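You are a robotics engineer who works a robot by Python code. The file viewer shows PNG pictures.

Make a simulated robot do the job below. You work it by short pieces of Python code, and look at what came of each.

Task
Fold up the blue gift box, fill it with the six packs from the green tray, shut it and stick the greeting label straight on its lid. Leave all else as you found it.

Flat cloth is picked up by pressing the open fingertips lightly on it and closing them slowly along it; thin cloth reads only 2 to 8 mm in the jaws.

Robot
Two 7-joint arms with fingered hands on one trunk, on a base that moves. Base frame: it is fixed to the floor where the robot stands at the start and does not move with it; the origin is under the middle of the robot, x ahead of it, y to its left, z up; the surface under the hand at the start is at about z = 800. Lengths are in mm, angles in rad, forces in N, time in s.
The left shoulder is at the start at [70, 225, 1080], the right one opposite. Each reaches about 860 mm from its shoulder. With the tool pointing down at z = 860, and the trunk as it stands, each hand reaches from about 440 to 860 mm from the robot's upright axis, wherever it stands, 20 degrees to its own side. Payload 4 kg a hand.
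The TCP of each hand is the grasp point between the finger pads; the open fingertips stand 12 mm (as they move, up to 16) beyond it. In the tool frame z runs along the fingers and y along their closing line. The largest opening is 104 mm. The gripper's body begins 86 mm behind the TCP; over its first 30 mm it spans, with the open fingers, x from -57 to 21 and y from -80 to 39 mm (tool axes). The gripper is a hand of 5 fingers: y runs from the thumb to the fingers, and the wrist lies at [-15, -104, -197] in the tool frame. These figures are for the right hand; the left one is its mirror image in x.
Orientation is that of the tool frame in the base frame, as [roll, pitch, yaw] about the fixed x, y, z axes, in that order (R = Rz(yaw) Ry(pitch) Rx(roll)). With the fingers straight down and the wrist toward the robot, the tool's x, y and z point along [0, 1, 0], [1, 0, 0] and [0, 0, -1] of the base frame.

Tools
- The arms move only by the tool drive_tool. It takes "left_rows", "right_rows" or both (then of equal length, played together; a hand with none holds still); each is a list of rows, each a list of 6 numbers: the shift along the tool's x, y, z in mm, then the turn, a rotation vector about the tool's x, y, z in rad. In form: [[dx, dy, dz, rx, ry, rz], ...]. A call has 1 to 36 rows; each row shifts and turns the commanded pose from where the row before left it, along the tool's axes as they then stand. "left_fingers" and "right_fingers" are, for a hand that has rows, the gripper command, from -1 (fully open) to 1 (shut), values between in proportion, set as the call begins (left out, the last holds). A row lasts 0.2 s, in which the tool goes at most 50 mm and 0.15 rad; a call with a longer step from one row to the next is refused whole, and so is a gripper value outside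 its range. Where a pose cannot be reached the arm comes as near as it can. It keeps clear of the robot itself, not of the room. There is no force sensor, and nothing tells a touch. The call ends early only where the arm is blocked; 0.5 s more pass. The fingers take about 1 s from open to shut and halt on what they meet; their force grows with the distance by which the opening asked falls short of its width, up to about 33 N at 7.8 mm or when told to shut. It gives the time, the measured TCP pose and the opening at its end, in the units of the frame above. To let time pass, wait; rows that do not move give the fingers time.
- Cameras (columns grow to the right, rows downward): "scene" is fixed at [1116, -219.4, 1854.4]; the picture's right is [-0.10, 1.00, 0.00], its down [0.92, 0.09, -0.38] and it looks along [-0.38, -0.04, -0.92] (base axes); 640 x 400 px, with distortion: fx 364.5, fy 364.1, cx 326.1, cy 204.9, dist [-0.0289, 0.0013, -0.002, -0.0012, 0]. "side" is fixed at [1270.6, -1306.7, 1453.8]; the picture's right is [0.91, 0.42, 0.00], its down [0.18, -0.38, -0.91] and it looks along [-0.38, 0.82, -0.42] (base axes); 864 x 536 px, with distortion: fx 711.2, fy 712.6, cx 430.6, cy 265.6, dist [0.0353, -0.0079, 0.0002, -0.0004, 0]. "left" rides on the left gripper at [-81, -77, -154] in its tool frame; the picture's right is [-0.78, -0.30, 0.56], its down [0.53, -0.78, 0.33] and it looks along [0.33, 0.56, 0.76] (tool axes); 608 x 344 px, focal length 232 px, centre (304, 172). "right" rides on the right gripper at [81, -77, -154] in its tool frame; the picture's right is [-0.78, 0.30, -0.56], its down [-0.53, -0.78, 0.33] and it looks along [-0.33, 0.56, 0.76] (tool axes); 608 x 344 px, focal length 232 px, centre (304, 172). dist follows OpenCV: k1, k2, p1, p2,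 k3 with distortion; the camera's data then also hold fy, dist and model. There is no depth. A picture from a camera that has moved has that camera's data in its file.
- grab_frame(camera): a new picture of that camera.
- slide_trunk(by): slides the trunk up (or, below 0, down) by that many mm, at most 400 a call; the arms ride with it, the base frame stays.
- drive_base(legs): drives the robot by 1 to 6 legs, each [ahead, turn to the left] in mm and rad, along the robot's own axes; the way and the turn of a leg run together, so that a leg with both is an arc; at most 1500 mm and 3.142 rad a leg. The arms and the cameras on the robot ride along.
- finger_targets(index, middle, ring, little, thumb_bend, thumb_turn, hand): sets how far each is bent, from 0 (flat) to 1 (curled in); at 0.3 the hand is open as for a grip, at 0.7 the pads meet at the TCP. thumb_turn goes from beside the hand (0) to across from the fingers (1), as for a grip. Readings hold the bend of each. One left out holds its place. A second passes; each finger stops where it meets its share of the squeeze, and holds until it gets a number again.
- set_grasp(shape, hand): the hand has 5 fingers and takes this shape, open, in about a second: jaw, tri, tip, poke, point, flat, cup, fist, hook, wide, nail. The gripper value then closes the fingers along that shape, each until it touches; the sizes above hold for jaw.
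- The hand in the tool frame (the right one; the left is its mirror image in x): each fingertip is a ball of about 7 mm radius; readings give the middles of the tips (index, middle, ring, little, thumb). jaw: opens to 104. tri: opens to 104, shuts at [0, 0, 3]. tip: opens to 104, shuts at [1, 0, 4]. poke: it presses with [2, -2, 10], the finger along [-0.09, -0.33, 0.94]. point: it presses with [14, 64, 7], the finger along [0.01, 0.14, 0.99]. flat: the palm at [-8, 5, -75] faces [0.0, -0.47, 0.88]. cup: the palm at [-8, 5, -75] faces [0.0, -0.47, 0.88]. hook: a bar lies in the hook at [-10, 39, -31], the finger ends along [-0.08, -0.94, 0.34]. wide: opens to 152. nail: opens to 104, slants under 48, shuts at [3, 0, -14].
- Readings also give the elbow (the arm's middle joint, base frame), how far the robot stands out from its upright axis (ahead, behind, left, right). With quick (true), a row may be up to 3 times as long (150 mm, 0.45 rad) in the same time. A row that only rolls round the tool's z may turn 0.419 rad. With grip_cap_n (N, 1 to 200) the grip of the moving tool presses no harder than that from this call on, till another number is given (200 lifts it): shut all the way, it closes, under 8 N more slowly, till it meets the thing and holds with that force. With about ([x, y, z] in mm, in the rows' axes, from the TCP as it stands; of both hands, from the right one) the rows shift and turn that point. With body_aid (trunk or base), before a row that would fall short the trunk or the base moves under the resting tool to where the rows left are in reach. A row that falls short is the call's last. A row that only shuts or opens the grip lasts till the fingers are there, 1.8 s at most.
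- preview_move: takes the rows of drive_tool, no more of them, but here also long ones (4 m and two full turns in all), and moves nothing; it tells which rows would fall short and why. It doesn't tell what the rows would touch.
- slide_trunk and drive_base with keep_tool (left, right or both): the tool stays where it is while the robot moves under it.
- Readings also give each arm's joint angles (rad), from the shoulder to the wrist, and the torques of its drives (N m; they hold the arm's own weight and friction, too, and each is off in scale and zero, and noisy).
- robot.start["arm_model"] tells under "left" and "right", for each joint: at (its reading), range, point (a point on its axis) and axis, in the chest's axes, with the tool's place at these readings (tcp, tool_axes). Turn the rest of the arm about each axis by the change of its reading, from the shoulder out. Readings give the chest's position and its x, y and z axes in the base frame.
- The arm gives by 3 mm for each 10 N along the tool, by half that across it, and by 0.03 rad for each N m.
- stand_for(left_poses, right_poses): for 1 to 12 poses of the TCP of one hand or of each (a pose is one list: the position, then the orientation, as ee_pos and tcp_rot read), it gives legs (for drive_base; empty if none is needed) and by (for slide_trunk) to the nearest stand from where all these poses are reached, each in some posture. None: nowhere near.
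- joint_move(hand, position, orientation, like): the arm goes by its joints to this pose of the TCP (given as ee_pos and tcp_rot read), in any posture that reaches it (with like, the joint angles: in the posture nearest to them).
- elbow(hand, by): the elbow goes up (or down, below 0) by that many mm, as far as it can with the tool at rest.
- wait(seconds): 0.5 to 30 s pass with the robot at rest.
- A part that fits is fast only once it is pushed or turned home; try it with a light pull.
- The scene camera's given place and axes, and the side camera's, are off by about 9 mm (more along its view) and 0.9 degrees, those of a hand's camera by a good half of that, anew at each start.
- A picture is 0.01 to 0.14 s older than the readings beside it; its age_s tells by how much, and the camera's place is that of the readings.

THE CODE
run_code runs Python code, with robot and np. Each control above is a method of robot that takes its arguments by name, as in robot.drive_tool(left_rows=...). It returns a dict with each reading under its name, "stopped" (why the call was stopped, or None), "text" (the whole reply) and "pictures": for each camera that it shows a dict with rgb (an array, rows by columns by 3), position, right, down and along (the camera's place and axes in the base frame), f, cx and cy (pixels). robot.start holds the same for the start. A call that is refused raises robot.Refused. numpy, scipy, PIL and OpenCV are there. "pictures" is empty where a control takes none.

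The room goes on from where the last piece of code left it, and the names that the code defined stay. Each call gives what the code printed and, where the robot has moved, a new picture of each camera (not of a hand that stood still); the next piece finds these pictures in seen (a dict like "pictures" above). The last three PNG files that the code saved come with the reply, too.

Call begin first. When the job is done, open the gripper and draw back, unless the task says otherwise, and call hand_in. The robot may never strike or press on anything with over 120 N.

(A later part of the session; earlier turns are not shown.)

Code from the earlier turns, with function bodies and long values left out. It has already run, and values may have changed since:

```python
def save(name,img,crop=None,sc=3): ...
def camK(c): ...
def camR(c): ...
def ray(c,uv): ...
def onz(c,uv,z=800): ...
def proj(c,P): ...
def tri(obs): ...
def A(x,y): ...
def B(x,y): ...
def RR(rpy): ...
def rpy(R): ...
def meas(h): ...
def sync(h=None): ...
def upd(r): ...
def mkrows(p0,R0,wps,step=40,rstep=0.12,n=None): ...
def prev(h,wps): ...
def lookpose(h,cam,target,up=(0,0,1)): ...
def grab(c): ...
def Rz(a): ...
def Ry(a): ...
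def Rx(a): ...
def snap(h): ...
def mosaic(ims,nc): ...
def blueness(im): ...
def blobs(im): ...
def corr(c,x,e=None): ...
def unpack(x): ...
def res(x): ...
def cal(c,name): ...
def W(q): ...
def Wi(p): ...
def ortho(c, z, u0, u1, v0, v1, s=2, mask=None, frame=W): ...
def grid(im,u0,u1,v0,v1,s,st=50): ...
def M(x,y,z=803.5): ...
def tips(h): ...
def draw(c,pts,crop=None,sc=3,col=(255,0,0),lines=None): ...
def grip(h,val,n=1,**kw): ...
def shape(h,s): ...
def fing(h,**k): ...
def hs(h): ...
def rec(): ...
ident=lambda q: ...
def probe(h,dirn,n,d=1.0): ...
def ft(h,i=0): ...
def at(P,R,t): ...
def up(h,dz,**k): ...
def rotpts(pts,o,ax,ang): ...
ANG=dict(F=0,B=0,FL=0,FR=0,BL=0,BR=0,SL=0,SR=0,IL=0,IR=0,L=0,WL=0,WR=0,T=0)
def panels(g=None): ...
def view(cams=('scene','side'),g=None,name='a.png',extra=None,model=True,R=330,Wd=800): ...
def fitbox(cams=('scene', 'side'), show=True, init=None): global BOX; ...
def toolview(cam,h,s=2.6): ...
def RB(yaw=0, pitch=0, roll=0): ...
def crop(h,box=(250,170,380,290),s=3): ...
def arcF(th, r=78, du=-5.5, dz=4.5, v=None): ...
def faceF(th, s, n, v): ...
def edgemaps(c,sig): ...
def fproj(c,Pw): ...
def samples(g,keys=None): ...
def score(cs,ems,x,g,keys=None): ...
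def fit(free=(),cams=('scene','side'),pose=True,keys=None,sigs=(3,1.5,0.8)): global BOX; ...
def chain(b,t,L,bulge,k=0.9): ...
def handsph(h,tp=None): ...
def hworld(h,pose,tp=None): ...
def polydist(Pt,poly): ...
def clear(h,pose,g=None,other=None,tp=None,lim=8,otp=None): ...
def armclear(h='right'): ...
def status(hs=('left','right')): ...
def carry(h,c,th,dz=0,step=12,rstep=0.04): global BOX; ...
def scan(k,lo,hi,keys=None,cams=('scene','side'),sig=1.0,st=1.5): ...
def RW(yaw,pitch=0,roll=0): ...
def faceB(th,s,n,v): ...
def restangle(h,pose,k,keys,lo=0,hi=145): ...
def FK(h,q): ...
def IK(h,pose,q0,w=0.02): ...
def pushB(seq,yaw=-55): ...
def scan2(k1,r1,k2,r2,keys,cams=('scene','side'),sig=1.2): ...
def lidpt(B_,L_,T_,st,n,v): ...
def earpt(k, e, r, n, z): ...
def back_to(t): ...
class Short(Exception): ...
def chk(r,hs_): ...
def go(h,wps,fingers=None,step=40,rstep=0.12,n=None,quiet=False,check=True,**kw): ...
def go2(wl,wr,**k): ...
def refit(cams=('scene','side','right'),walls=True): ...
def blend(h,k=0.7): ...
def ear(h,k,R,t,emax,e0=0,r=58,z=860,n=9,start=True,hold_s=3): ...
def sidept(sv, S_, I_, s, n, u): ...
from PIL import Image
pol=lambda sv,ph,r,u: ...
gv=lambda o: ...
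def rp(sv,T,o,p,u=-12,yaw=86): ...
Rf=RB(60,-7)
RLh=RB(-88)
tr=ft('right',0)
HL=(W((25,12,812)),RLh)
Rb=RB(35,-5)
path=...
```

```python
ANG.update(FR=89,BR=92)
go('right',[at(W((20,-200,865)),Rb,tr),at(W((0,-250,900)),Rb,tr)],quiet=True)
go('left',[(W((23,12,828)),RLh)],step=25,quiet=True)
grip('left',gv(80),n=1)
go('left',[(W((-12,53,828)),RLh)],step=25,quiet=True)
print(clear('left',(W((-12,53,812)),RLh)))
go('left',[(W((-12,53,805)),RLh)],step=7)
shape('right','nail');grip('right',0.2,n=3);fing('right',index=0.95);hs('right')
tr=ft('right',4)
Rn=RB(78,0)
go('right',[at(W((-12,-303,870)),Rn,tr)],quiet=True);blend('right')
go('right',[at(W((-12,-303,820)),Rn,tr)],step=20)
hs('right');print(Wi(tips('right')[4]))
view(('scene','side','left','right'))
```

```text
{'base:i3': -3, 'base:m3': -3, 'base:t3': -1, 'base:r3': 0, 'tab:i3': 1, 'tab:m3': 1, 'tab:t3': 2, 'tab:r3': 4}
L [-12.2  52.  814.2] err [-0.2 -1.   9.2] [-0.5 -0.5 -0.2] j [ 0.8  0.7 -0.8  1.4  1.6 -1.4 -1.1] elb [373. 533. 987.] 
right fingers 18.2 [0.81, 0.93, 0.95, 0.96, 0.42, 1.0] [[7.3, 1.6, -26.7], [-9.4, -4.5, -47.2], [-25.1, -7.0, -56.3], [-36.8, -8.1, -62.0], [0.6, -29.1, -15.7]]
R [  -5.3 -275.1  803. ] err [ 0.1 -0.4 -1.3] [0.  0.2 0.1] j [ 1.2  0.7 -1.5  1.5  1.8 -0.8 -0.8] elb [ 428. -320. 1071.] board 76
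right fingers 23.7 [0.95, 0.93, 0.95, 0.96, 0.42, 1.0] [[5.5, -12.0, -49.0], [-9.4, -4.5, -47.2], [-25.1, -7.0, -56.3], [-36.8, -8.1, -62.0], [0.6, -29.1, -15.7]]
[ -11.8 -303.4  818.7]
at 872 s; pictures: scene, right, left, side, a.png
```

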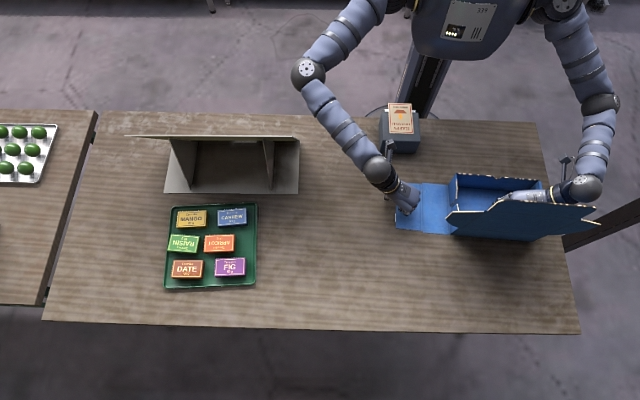

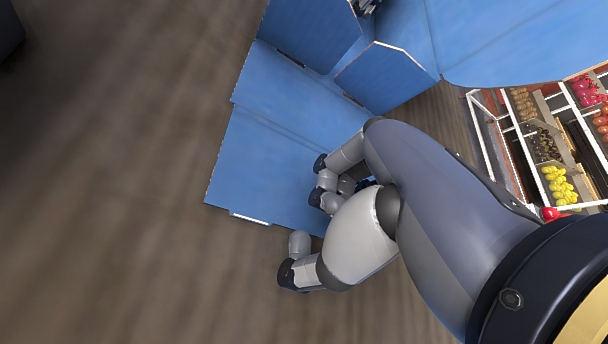

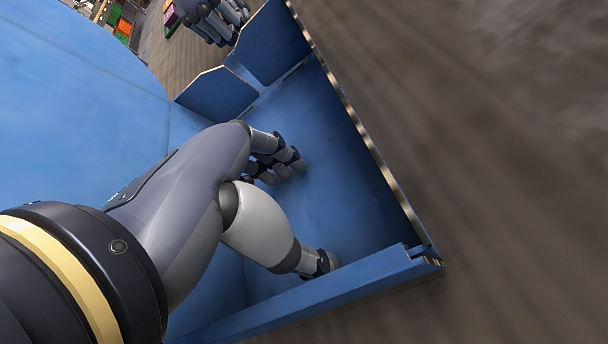

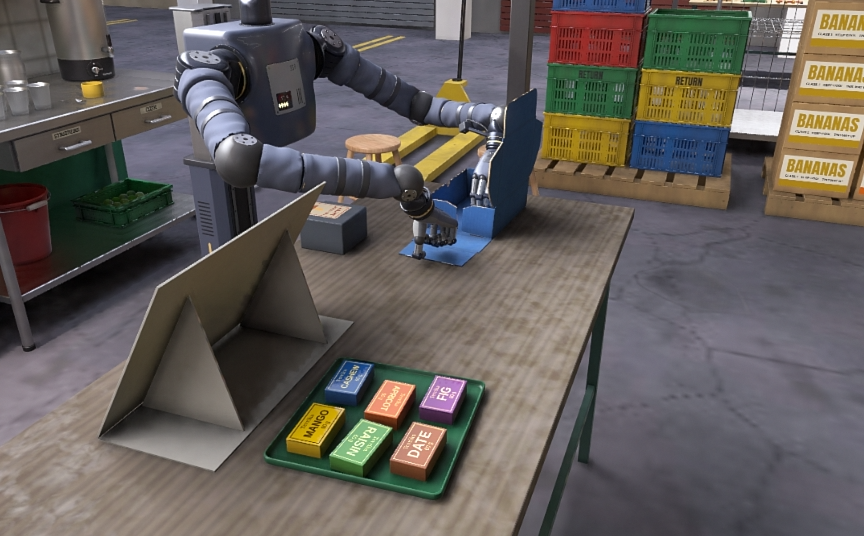

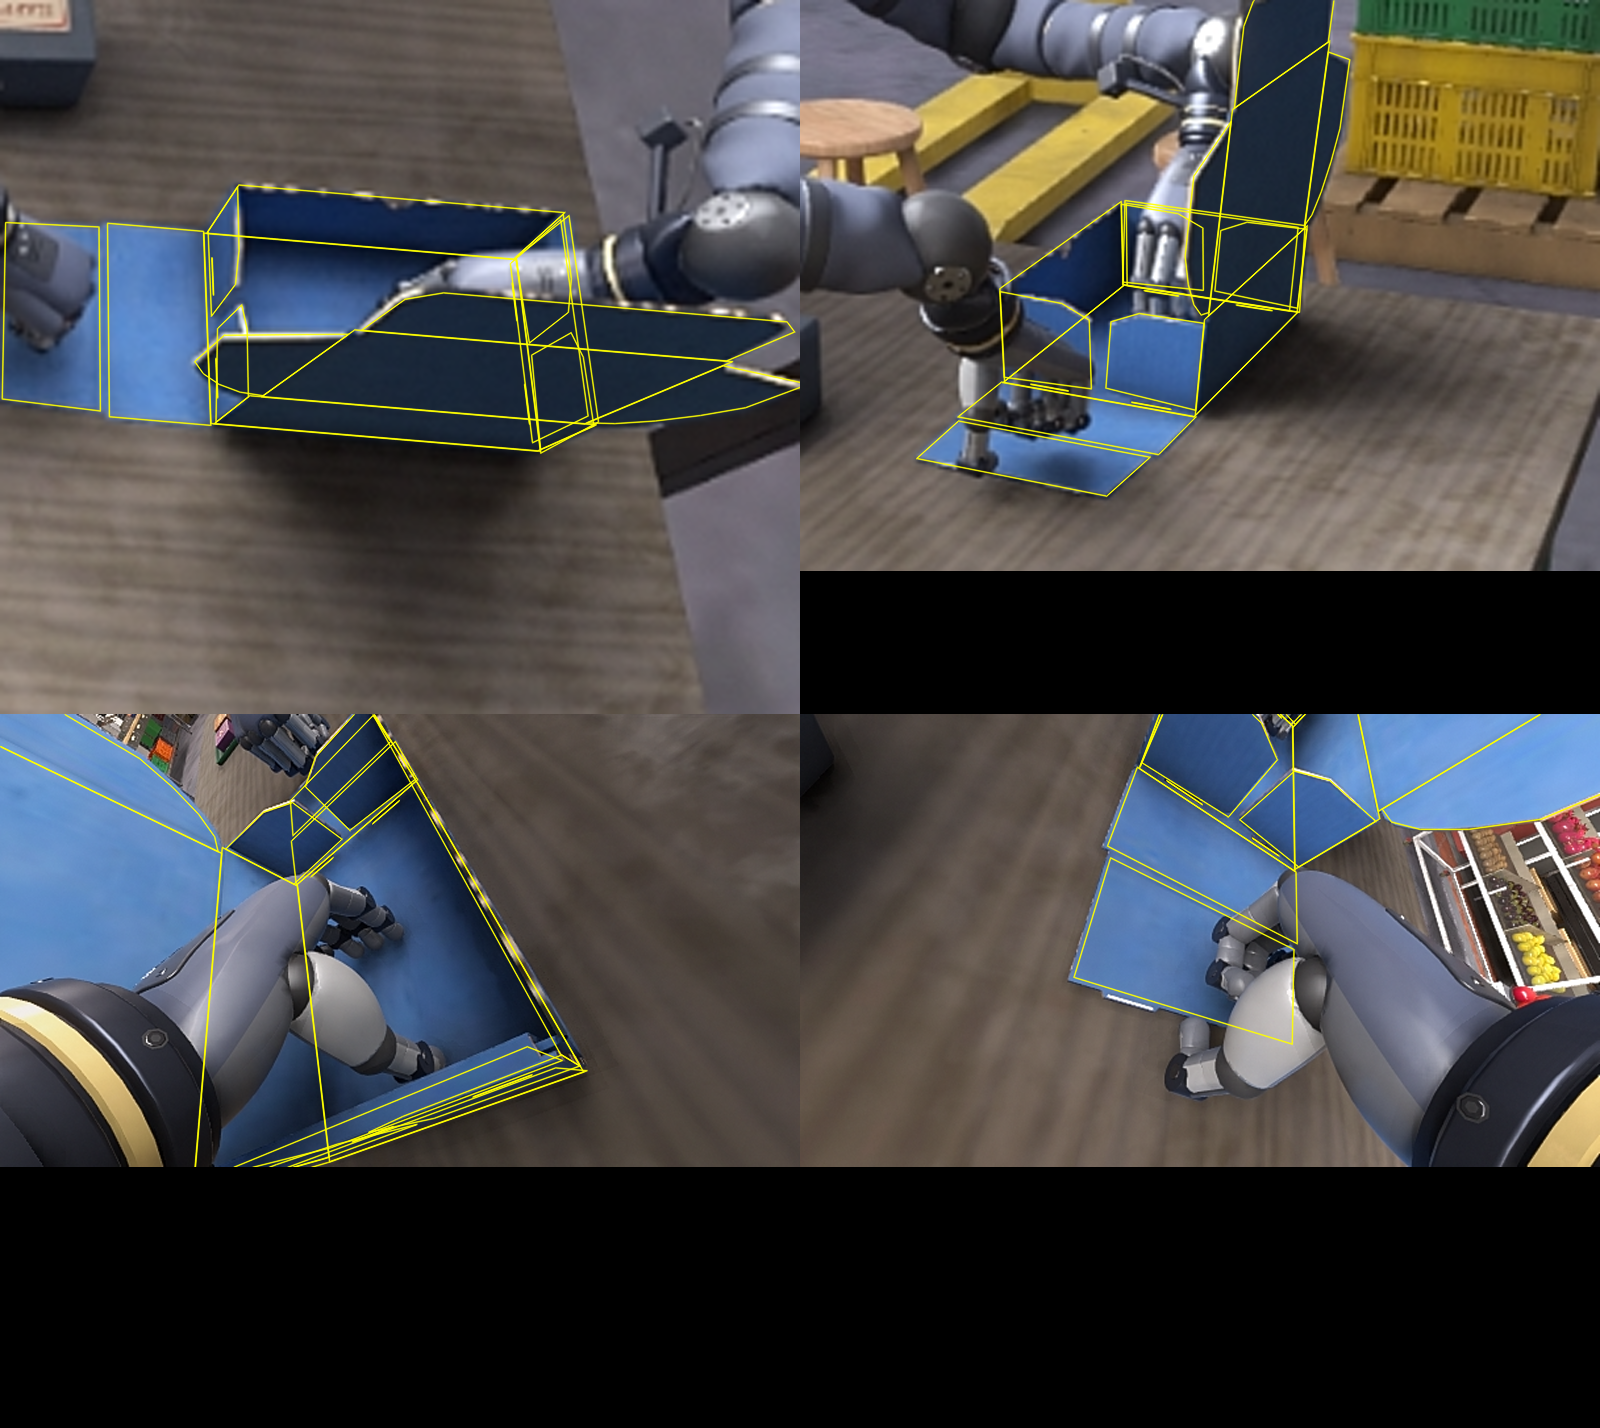

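```python
c=cal(grab('right'),'right')
print([Wi(onz(c,uv,802.6)).round(1) for uv in [(205,202.5),(228,209.5),(275,224.5),(320,238)]])
tr=ft('right',4)
go('right',[at(W((-12,-302,806.5)),Rn,tr)],step=5)
print(Wi(tips('right')[4]))
go('right',[at(W((-12,-291,806.5)),Rn,tr)],step=3)
print(Wi(tips('right')[4]))
go('right',[at(pol(-1,a,r,-12),Rn,tr) for a,r in((3,162.8),(6,162.3),(10,161.5))],step=4)
print(Wi(tips('right')[4]))
ANG['SR']=8;ANG['IR']=3
view(('side','right'))
```

```text
[array([[ -77. , -291.8,  802.6]]), array([[ -62. , -291.9,  802.6]]), array([[ -26.6, -292.5,  802.6]]), array([[  14.3, -292.7,  802.6]])]
R [  -4.8 -275.   791.6] err [ 0.6 -1.3  0.8] [-0.2 -0.1 -0.2] j [ 1.2  0.7 -1.5  1.5  1.8 -0.8 -0.8] elb [ 432. -316. 1063.] board 75
[ -13.1 -301.6  807. ]
R [  -4.2 -268.6  792.7] err [ 1.2 -5.9  1.9] [-0.4 -0.   0. ] j [ 1.2  0.7 -1.5  1.5  1.8 -0.8 -0.8] elb [ 432. -311. 1065.] board 79
[ -11.6 -297.9  806.7]
R [  -5.  -263.6  812.4] err [ 0.4 -4.9 -2.4] [-0.2  0.1  0.1] j [ 1.2  0.7 -1.5  1.5  1.8 -0.9 -0.7] elb [ 432. -316. 1072.] board 80
[ -12.3 -293.4  826.2]
at 876 s; pictures: scene, right, side, a.png
```

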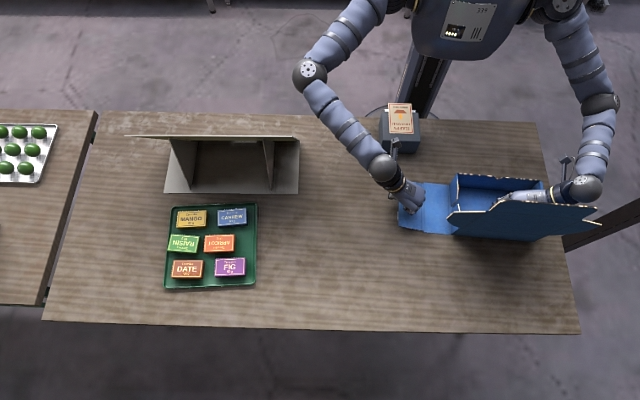

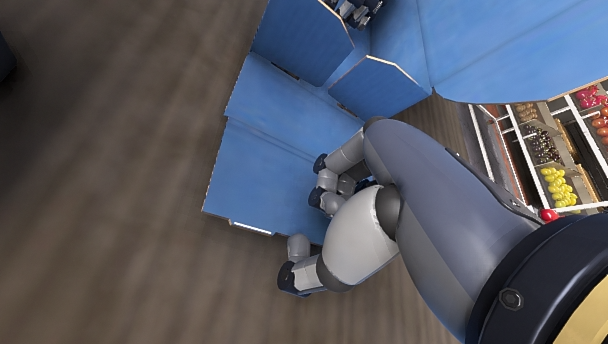

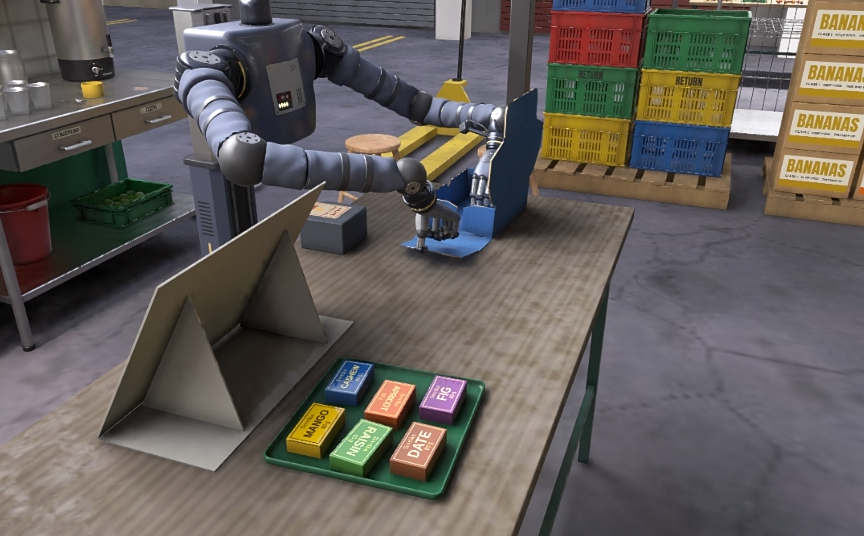

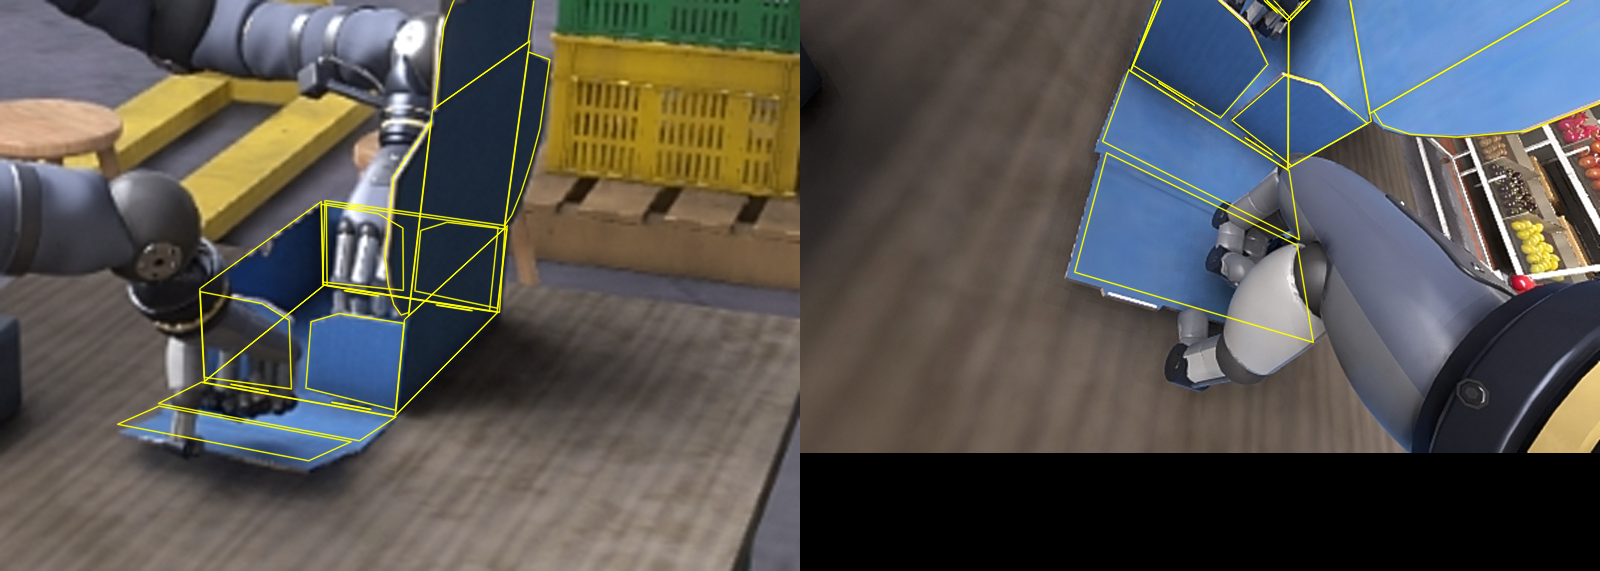

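```python
go('right',[at(pol(-1,a,r,-12),Rn,tr) for a,r in((14,162),(19,162),(24,161.5))],step=5)
q=Wi(tips('right')[4]);print(q,np.hypot(-q[1]-128,q[2]-802.5))
scan2('SR',np.arange(0,35,1.5),'IR',np.arange(-20,40,2.),['SR','IR'],cams=('side','right'))
view(('side','right'))
```

```text
R [  -4.7 -250.3  851.4] err [ 0.7 -3.1 -1.1] [-0.2  0.1  0.1] j [ 1.3  0.7 -1.5  1.5  1.8 -0.9 -0.6] elb [ 440. -313. 1090.] board 89
[ -12.  -278.9  866.2] 163.83048173525646
SR 9.0 IR 26.0 73
at 878 s; pictures: scene, right, side, a.png
```

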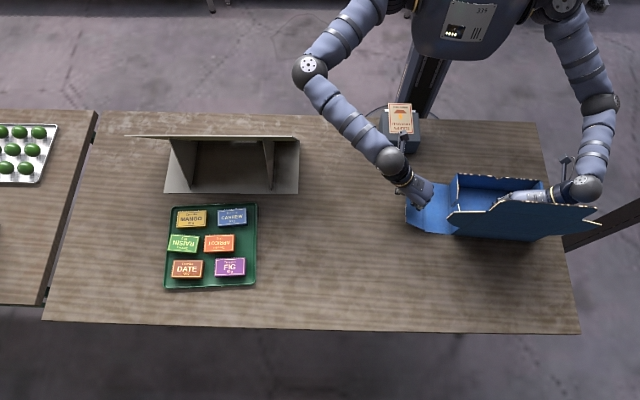

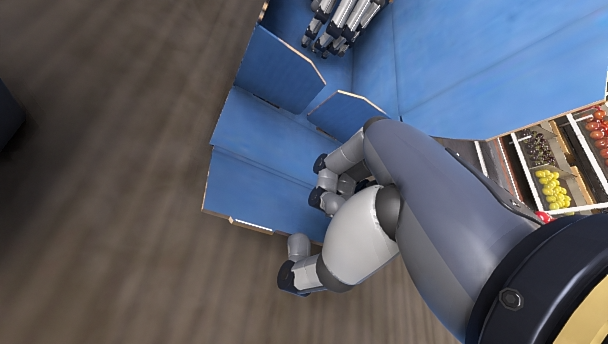

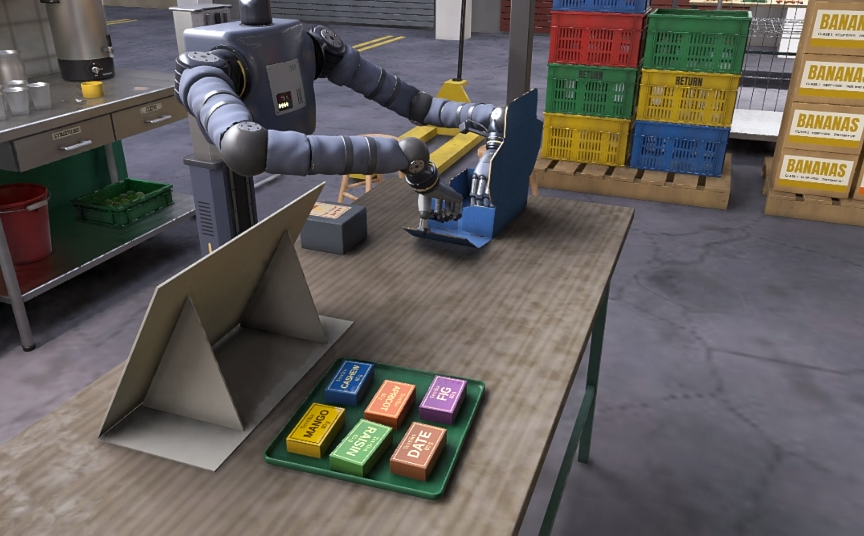

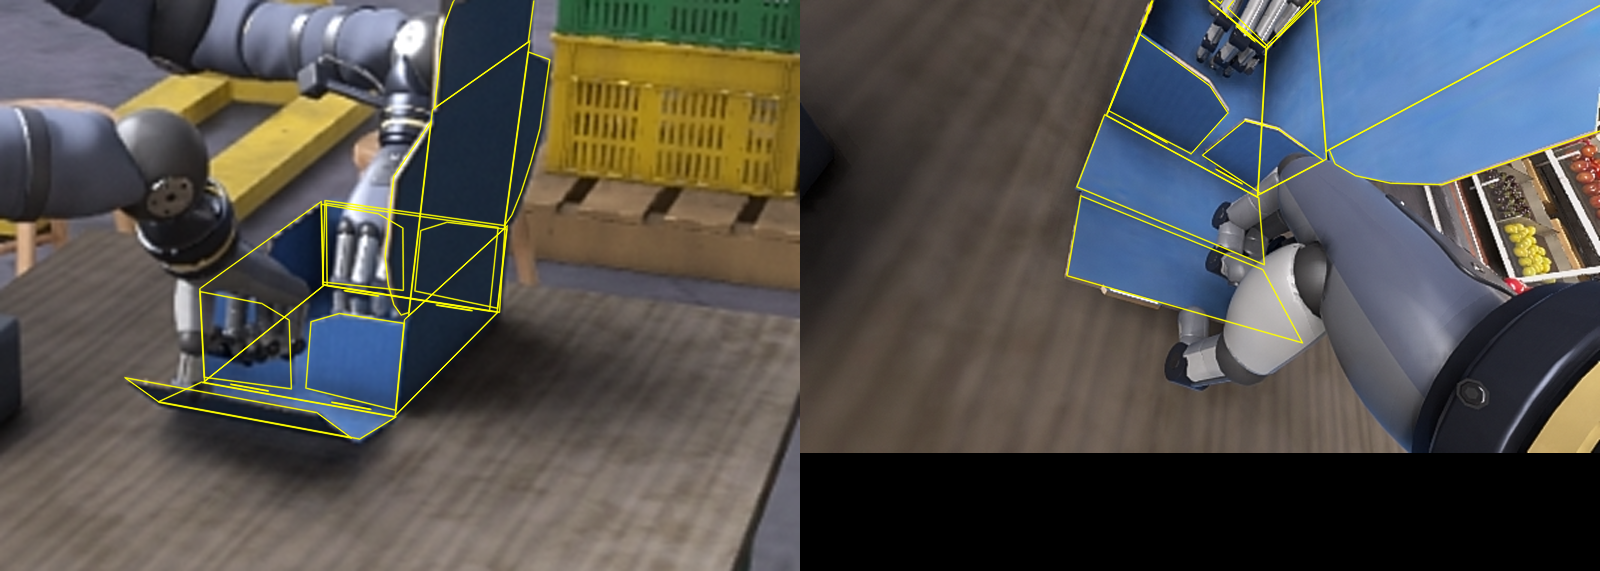

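```python
go('right',[at(pol(-1,a,r,-12),Rn,tr) for a,r in((28,160),(33,158),(38,155.5),(42,153))],step=5)
upd(robot.wait(seconds=3))
scan2('SR',np.arange(0,45,1.5),'IR',np.arange(-10,70,2.),['SR','IR'],cams=('side','right'))
view(('side','right'),name='b.png')
go('right',[at(pol(-1,a,r,-12),Rn,tr) for a,r in((34,159),(26,164),(18,168),(10,172),(4,180))],step=10)
scan2('SR',np.arange(0,30,1.5),'IR',np.arange(-10,50,2.),['SR','IR'],cams=('side','right'))
view(('side','right'))
```

```text
R [  -6.3 -214.6  887.2] err [-0.9 -1.2 -2. ] [-0.1  0.2  0.2] j [ 1.4  0.6 -1.5  1.6  1.7 -0.9 -0.5] elb [ 458. -296. 1108.] board 103
SR 0.0 IR 0.0 98
R [  -4.4 -280.9  797.8] err [ 1.  -1.7 -1.6] [-0.1  0.2  0.2] j [ 1.2  0.7 -1.5  1.5  1.8 -0.8 -0.8] elb [ 428. -320. 1067.] board 73
SR 0.0 IR 0.0 89
at 887 s; pictures: scene, right, side, b.png, a.png
```

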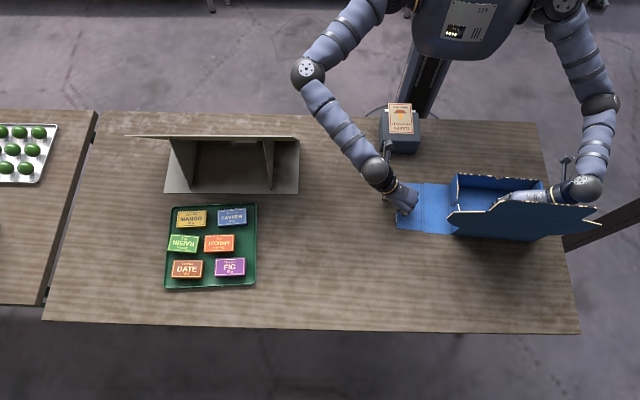

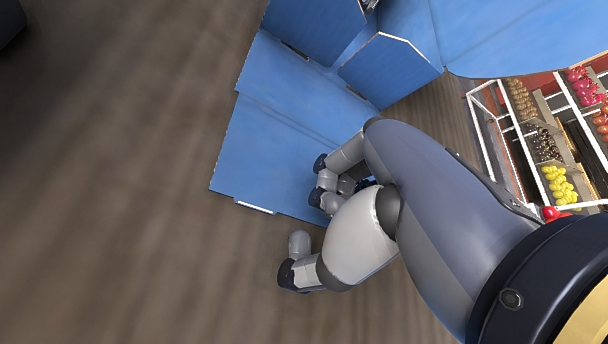

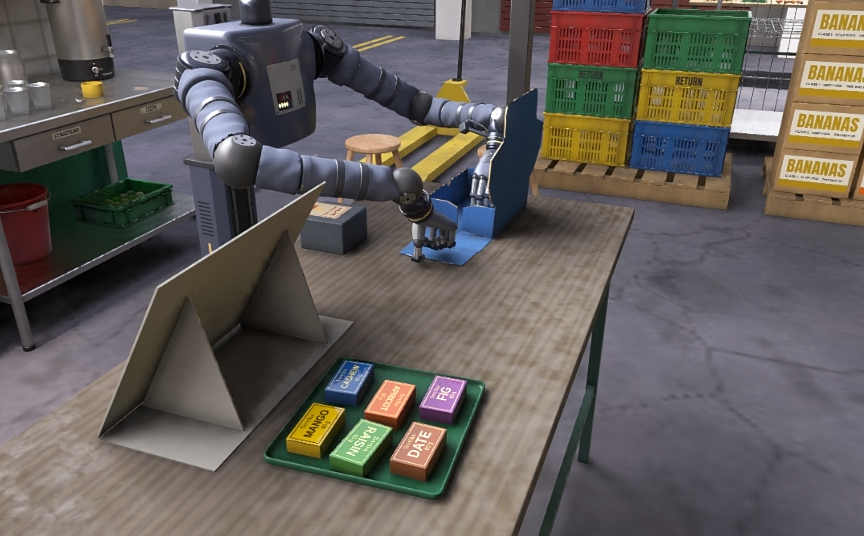

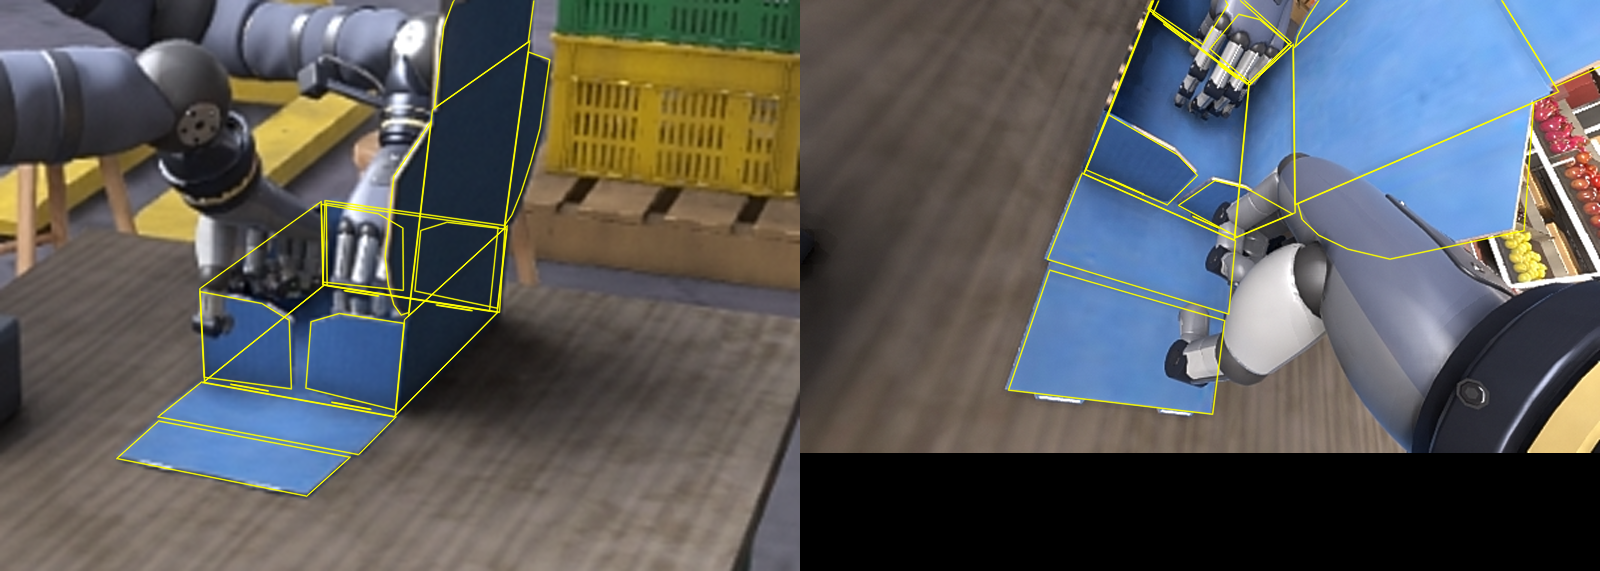

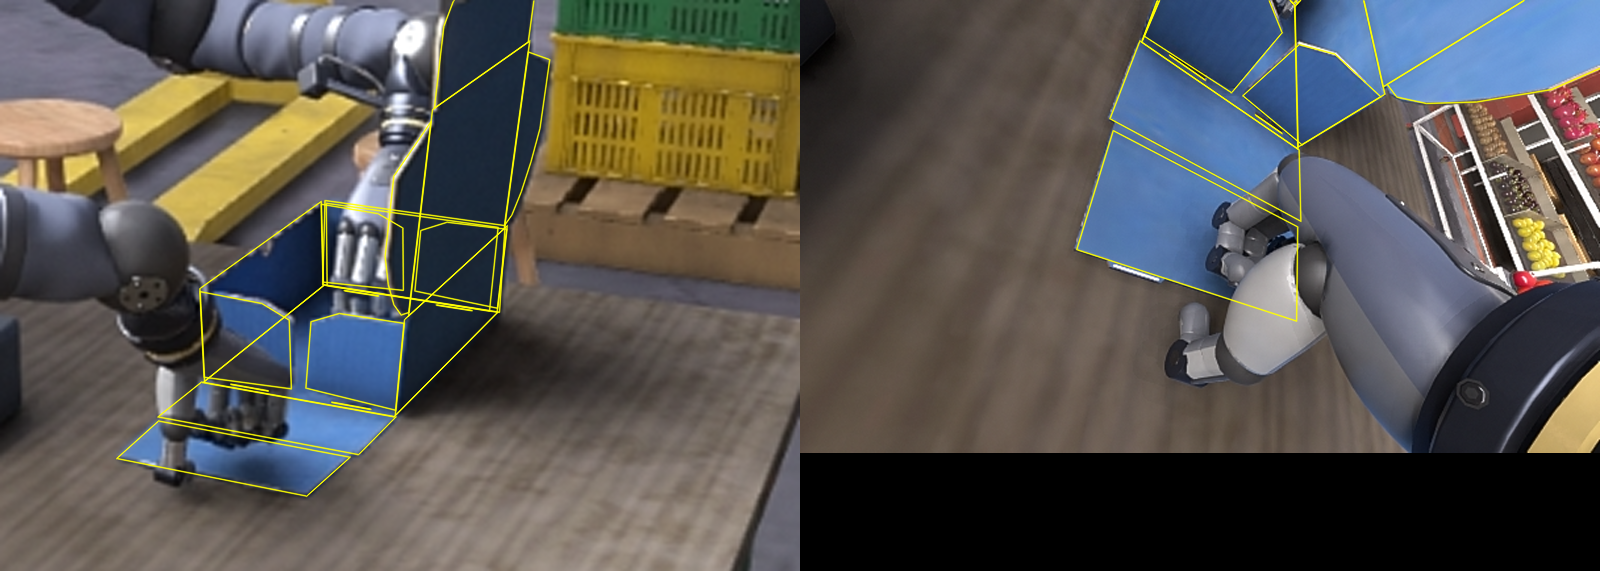

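```python
go('right',[at(W((-12,-302,806.5)),Rn,tr)],step=5,quiet=True)
go('right',[at(W((-12,-291,806.5)),Rn,tr)],step=3)
def etip(S_,I_,o=(1.5,5.5)):
    q=Wi(sidept(-1,S_,I_,76,0,-12));return at(W((-12,q[1]-o[0],q[2]+o[1])),Rn,tr)
go('right',[etip(*a) for a in ((1,3),(2,9),(5,18),(6,28),(6,38))],step=4)
scan2('SR',np.arange(0,30,1.5),'IR',np.arange(-10,70,2.),['SR','IR'],cams=('side','right'))
if ANG['IR']>20:
    go('right',[etip(*a) for a in ((6,46),(6,54))],step=4)
    upd(robot.wait(seconds=4))
    scan2('SR',np.arange(0,30,1.5),'IR',np.arange(-10,70,2.),['SR','IR'],cams=('side','right'))
view(('side','right'))
```

```text
R [  -2.6 -267.5  793.7] err [ 2.8 -4.8  2.9] [-0.4 -0.   0. ] j [ 1.2  0.7 -1.6  1.5  1.8 -0.8 -0.8] elb [ 434. -312. 1066.] board 78
R [  -4.9 -241.   854.3] err [ 0.5 -0.7 -2. ] [-0.1  0.2  0.1] j [ 1.3  0.7 -1.5  1.5  1.8 -0.9 -0.6] elb [ 450. -307. 1093.] board 90
SR 0.0 IR 2.0 86
at 894 s; pictures: scene, right, side, a.png
```

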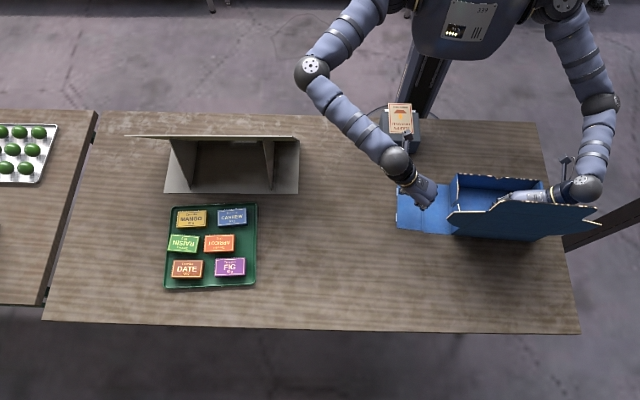

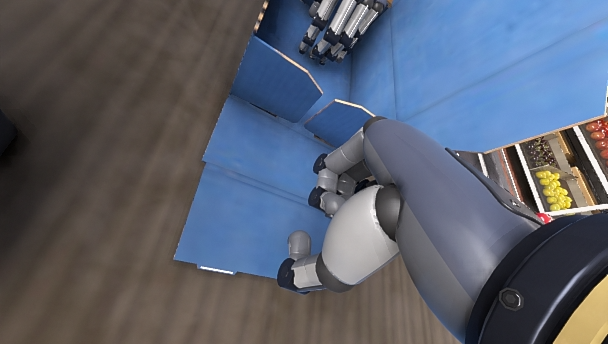

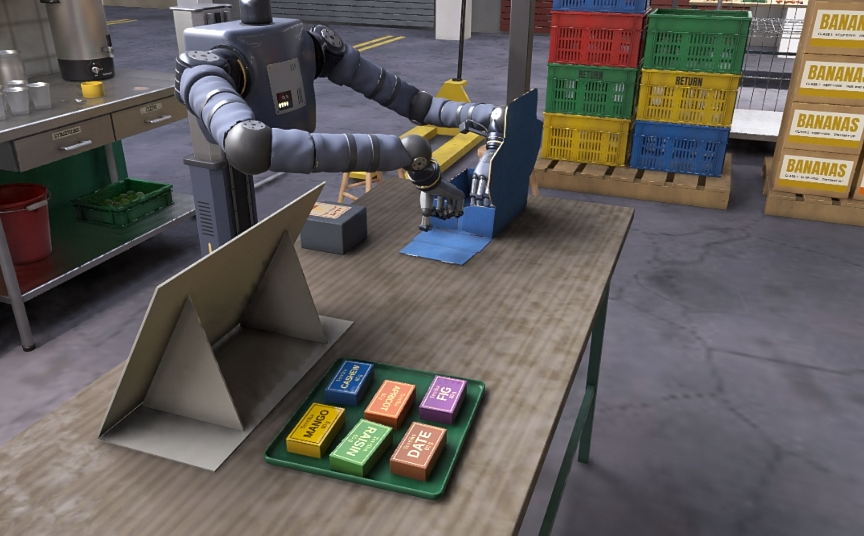

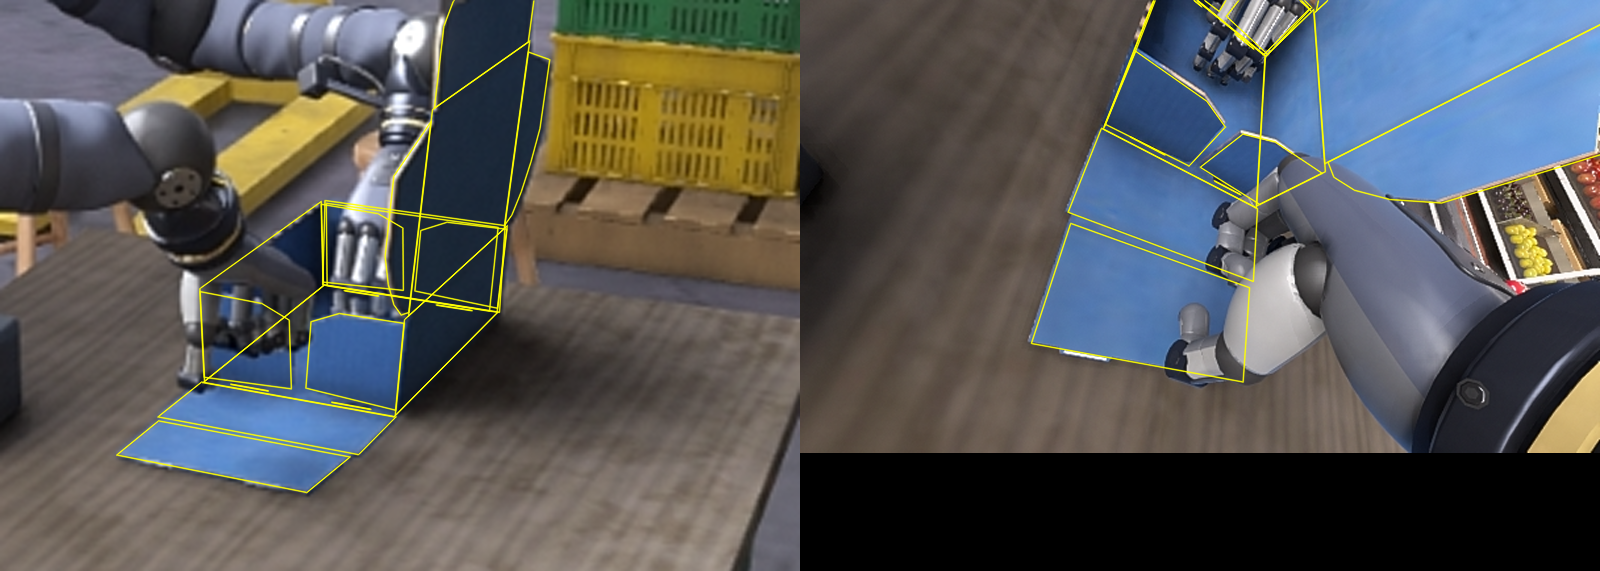

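```python
Rq=lambda p:RB(74,p)
go('right',[at(W((-12,-306,850)),Rq(-4),tr),at(W((-12,-304,815)),Rq(-4),tr)],step=25,quiet=True)
go('right',[at(W((-12,-302,806)),Rq(-4),tr)],step=5,quiet=True)
tr=ft('right',4)
P=[at(W((-12,-291.5,806)),Rq(-4),tr)]+[at(pol(-1,a,r,-12),Rq(p),tr) for a,r,p in((2.5,163,3),(4.5,162.5,12),(7,162,22),(10,161,32))]
prev('right',P)
go('right',P[:1],step=3)
go('right',P[1:],step=4,rstep=0.06)
q=Wi(tips('right')[4]);print(q,np.hypot(-q[1]-128,q[2]-802.5))
scan2('SR',np.arange(0,30,1.5),'IR',np.arange(-20,50,2.),['SR','IR'],cams=('side','right'))
view(('side','right'))
c=cal(grab('side'),'side');u=proj(c,W((-12,-285,825)))[0];Image.fromarray(draw(c,None,(int(u[0]-60),int(u[1]-45),int(u[0]+80),int(u[1]+35)),10)).save('b.png')
```

```text
every row is in reach
right fingertips at the last pose, as now bent (base frame): [[650.0, -28.0, 867.0], [666.0, -24.0, 870.0], [679.0, -36.0, 876.0], [690.0, -43.0, 880.0], [654.0, -25.0, 830.0]]
R [  -2.4 -269.   791.4] err [ 0.5 -4.2  2.1] [-0.3 -0.3  0.1] j [ 1.3  0.7 -1.6  1.5  1.7 -0.8 -0.6] elb [ 444. -306. 1075.] board 83
R [  -0.3 -260.4  832.8] err [ 1.4 -4.8 -0.7] [-0.4  0.2 -0.3] j [ 0.8  0.8 -1.1  1.5  2.3 -0.7 -1.3] elb [ 370. -345. 1001.] board 49
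[  -9.9 -291.5  828.1] 165.52026710166422
SR 0.0 IR 20.0 90
at 900 s; pictures: scene, right, side, a.png, b.png
```

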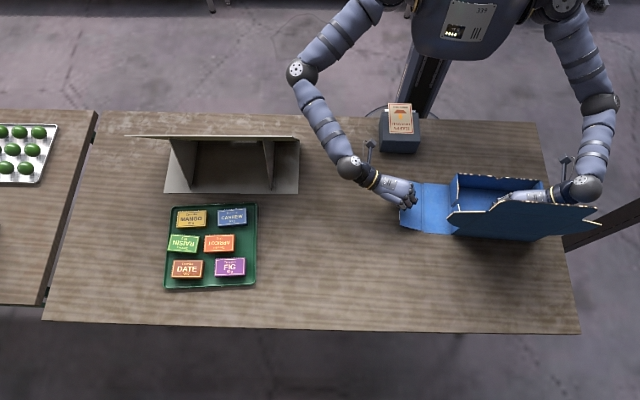

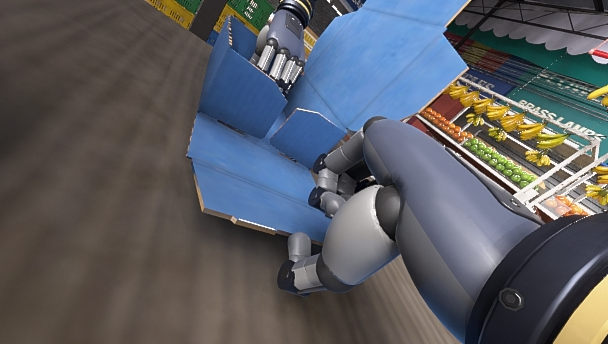

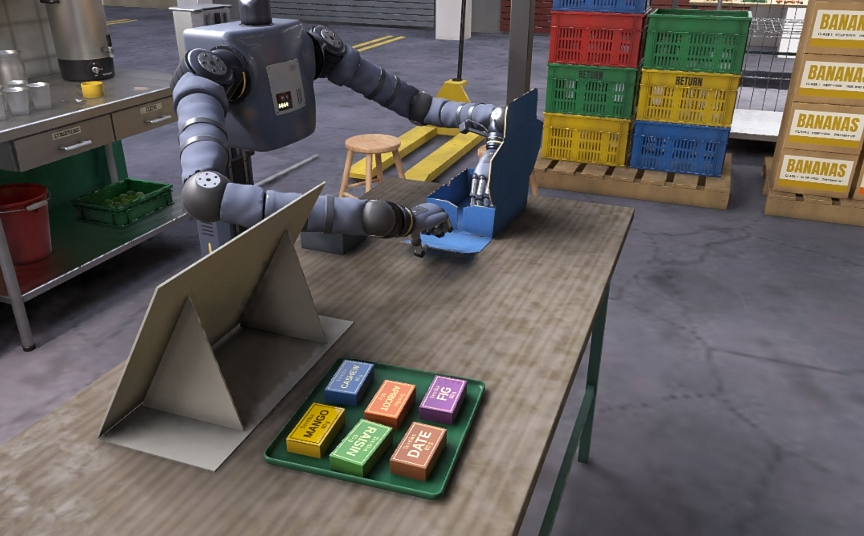

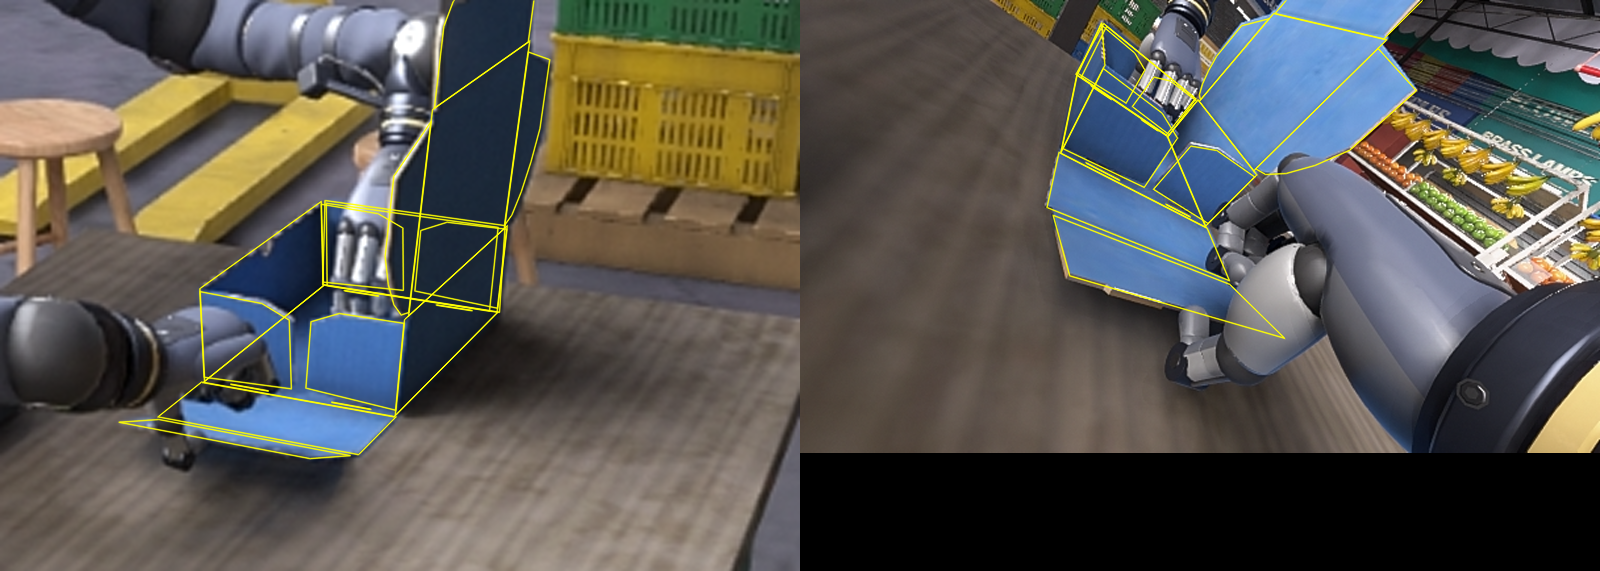

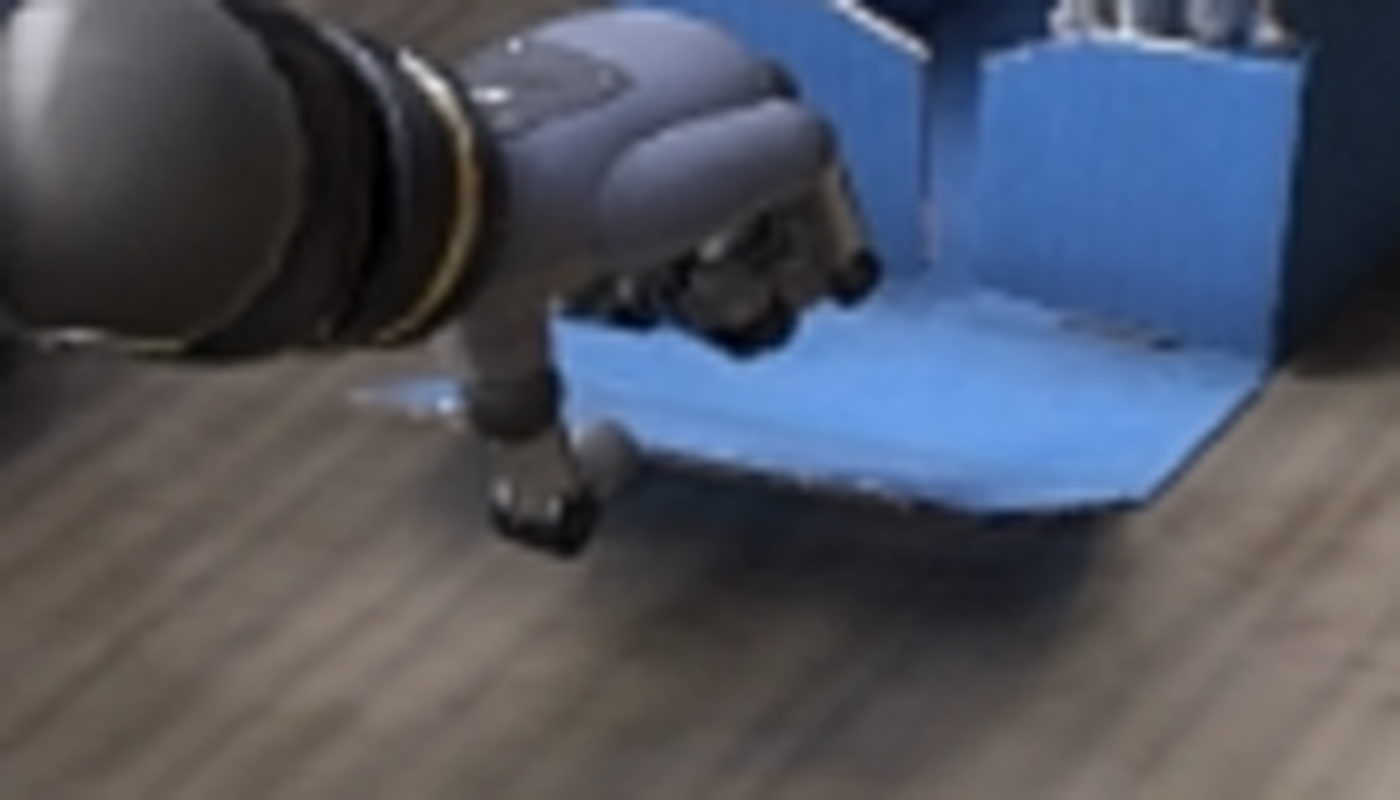

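```python
def etip(S_,I_,o,p):
    q=Wi(sidept(-1,S_,I_,76,0,-12));return at(W((-12,q[1]-o[0],q[2]+o[1])),Rq(p),tr)
go('right',[etip(1,26,(3,0),32),etip(2,34,(3.5,-1),32),etip(3,43,(4,-2),32),etip(4,52,(4,-3),32)],step=4)
scan2('SR',np.arange(0,30,1.5),'IR',np.arange(-10,70,2.),['SR','IR'],cams=('side','right'))
q=Wi(tips('right')[4]);print(q)
view(('side','right'))
c=cal(grab('side'),'side');u=proj(c,W((-12,-265,855)))[0];Image.fromarray(draw(c,None,(int(u[0]-60),int(u[1]-45),int(u[0]+80),int(u[1]+35)),10)).save('b.png')
```

```text
R [  -1.5 -228.3  873.5] err [ 0.2 -0.4 -1. ] [-0.1  0.4 -0.2] j [ 0.9  0.8 -1.2  1.6  2.2 -0.6 -1.2] elb [ 383. -344. 1017.] board 65
SR 12.0 IR 38.0 119
[ -11.6 -259.5  871.4]
at 904 s; pictures: scene, right, side, a.png, b.png
```

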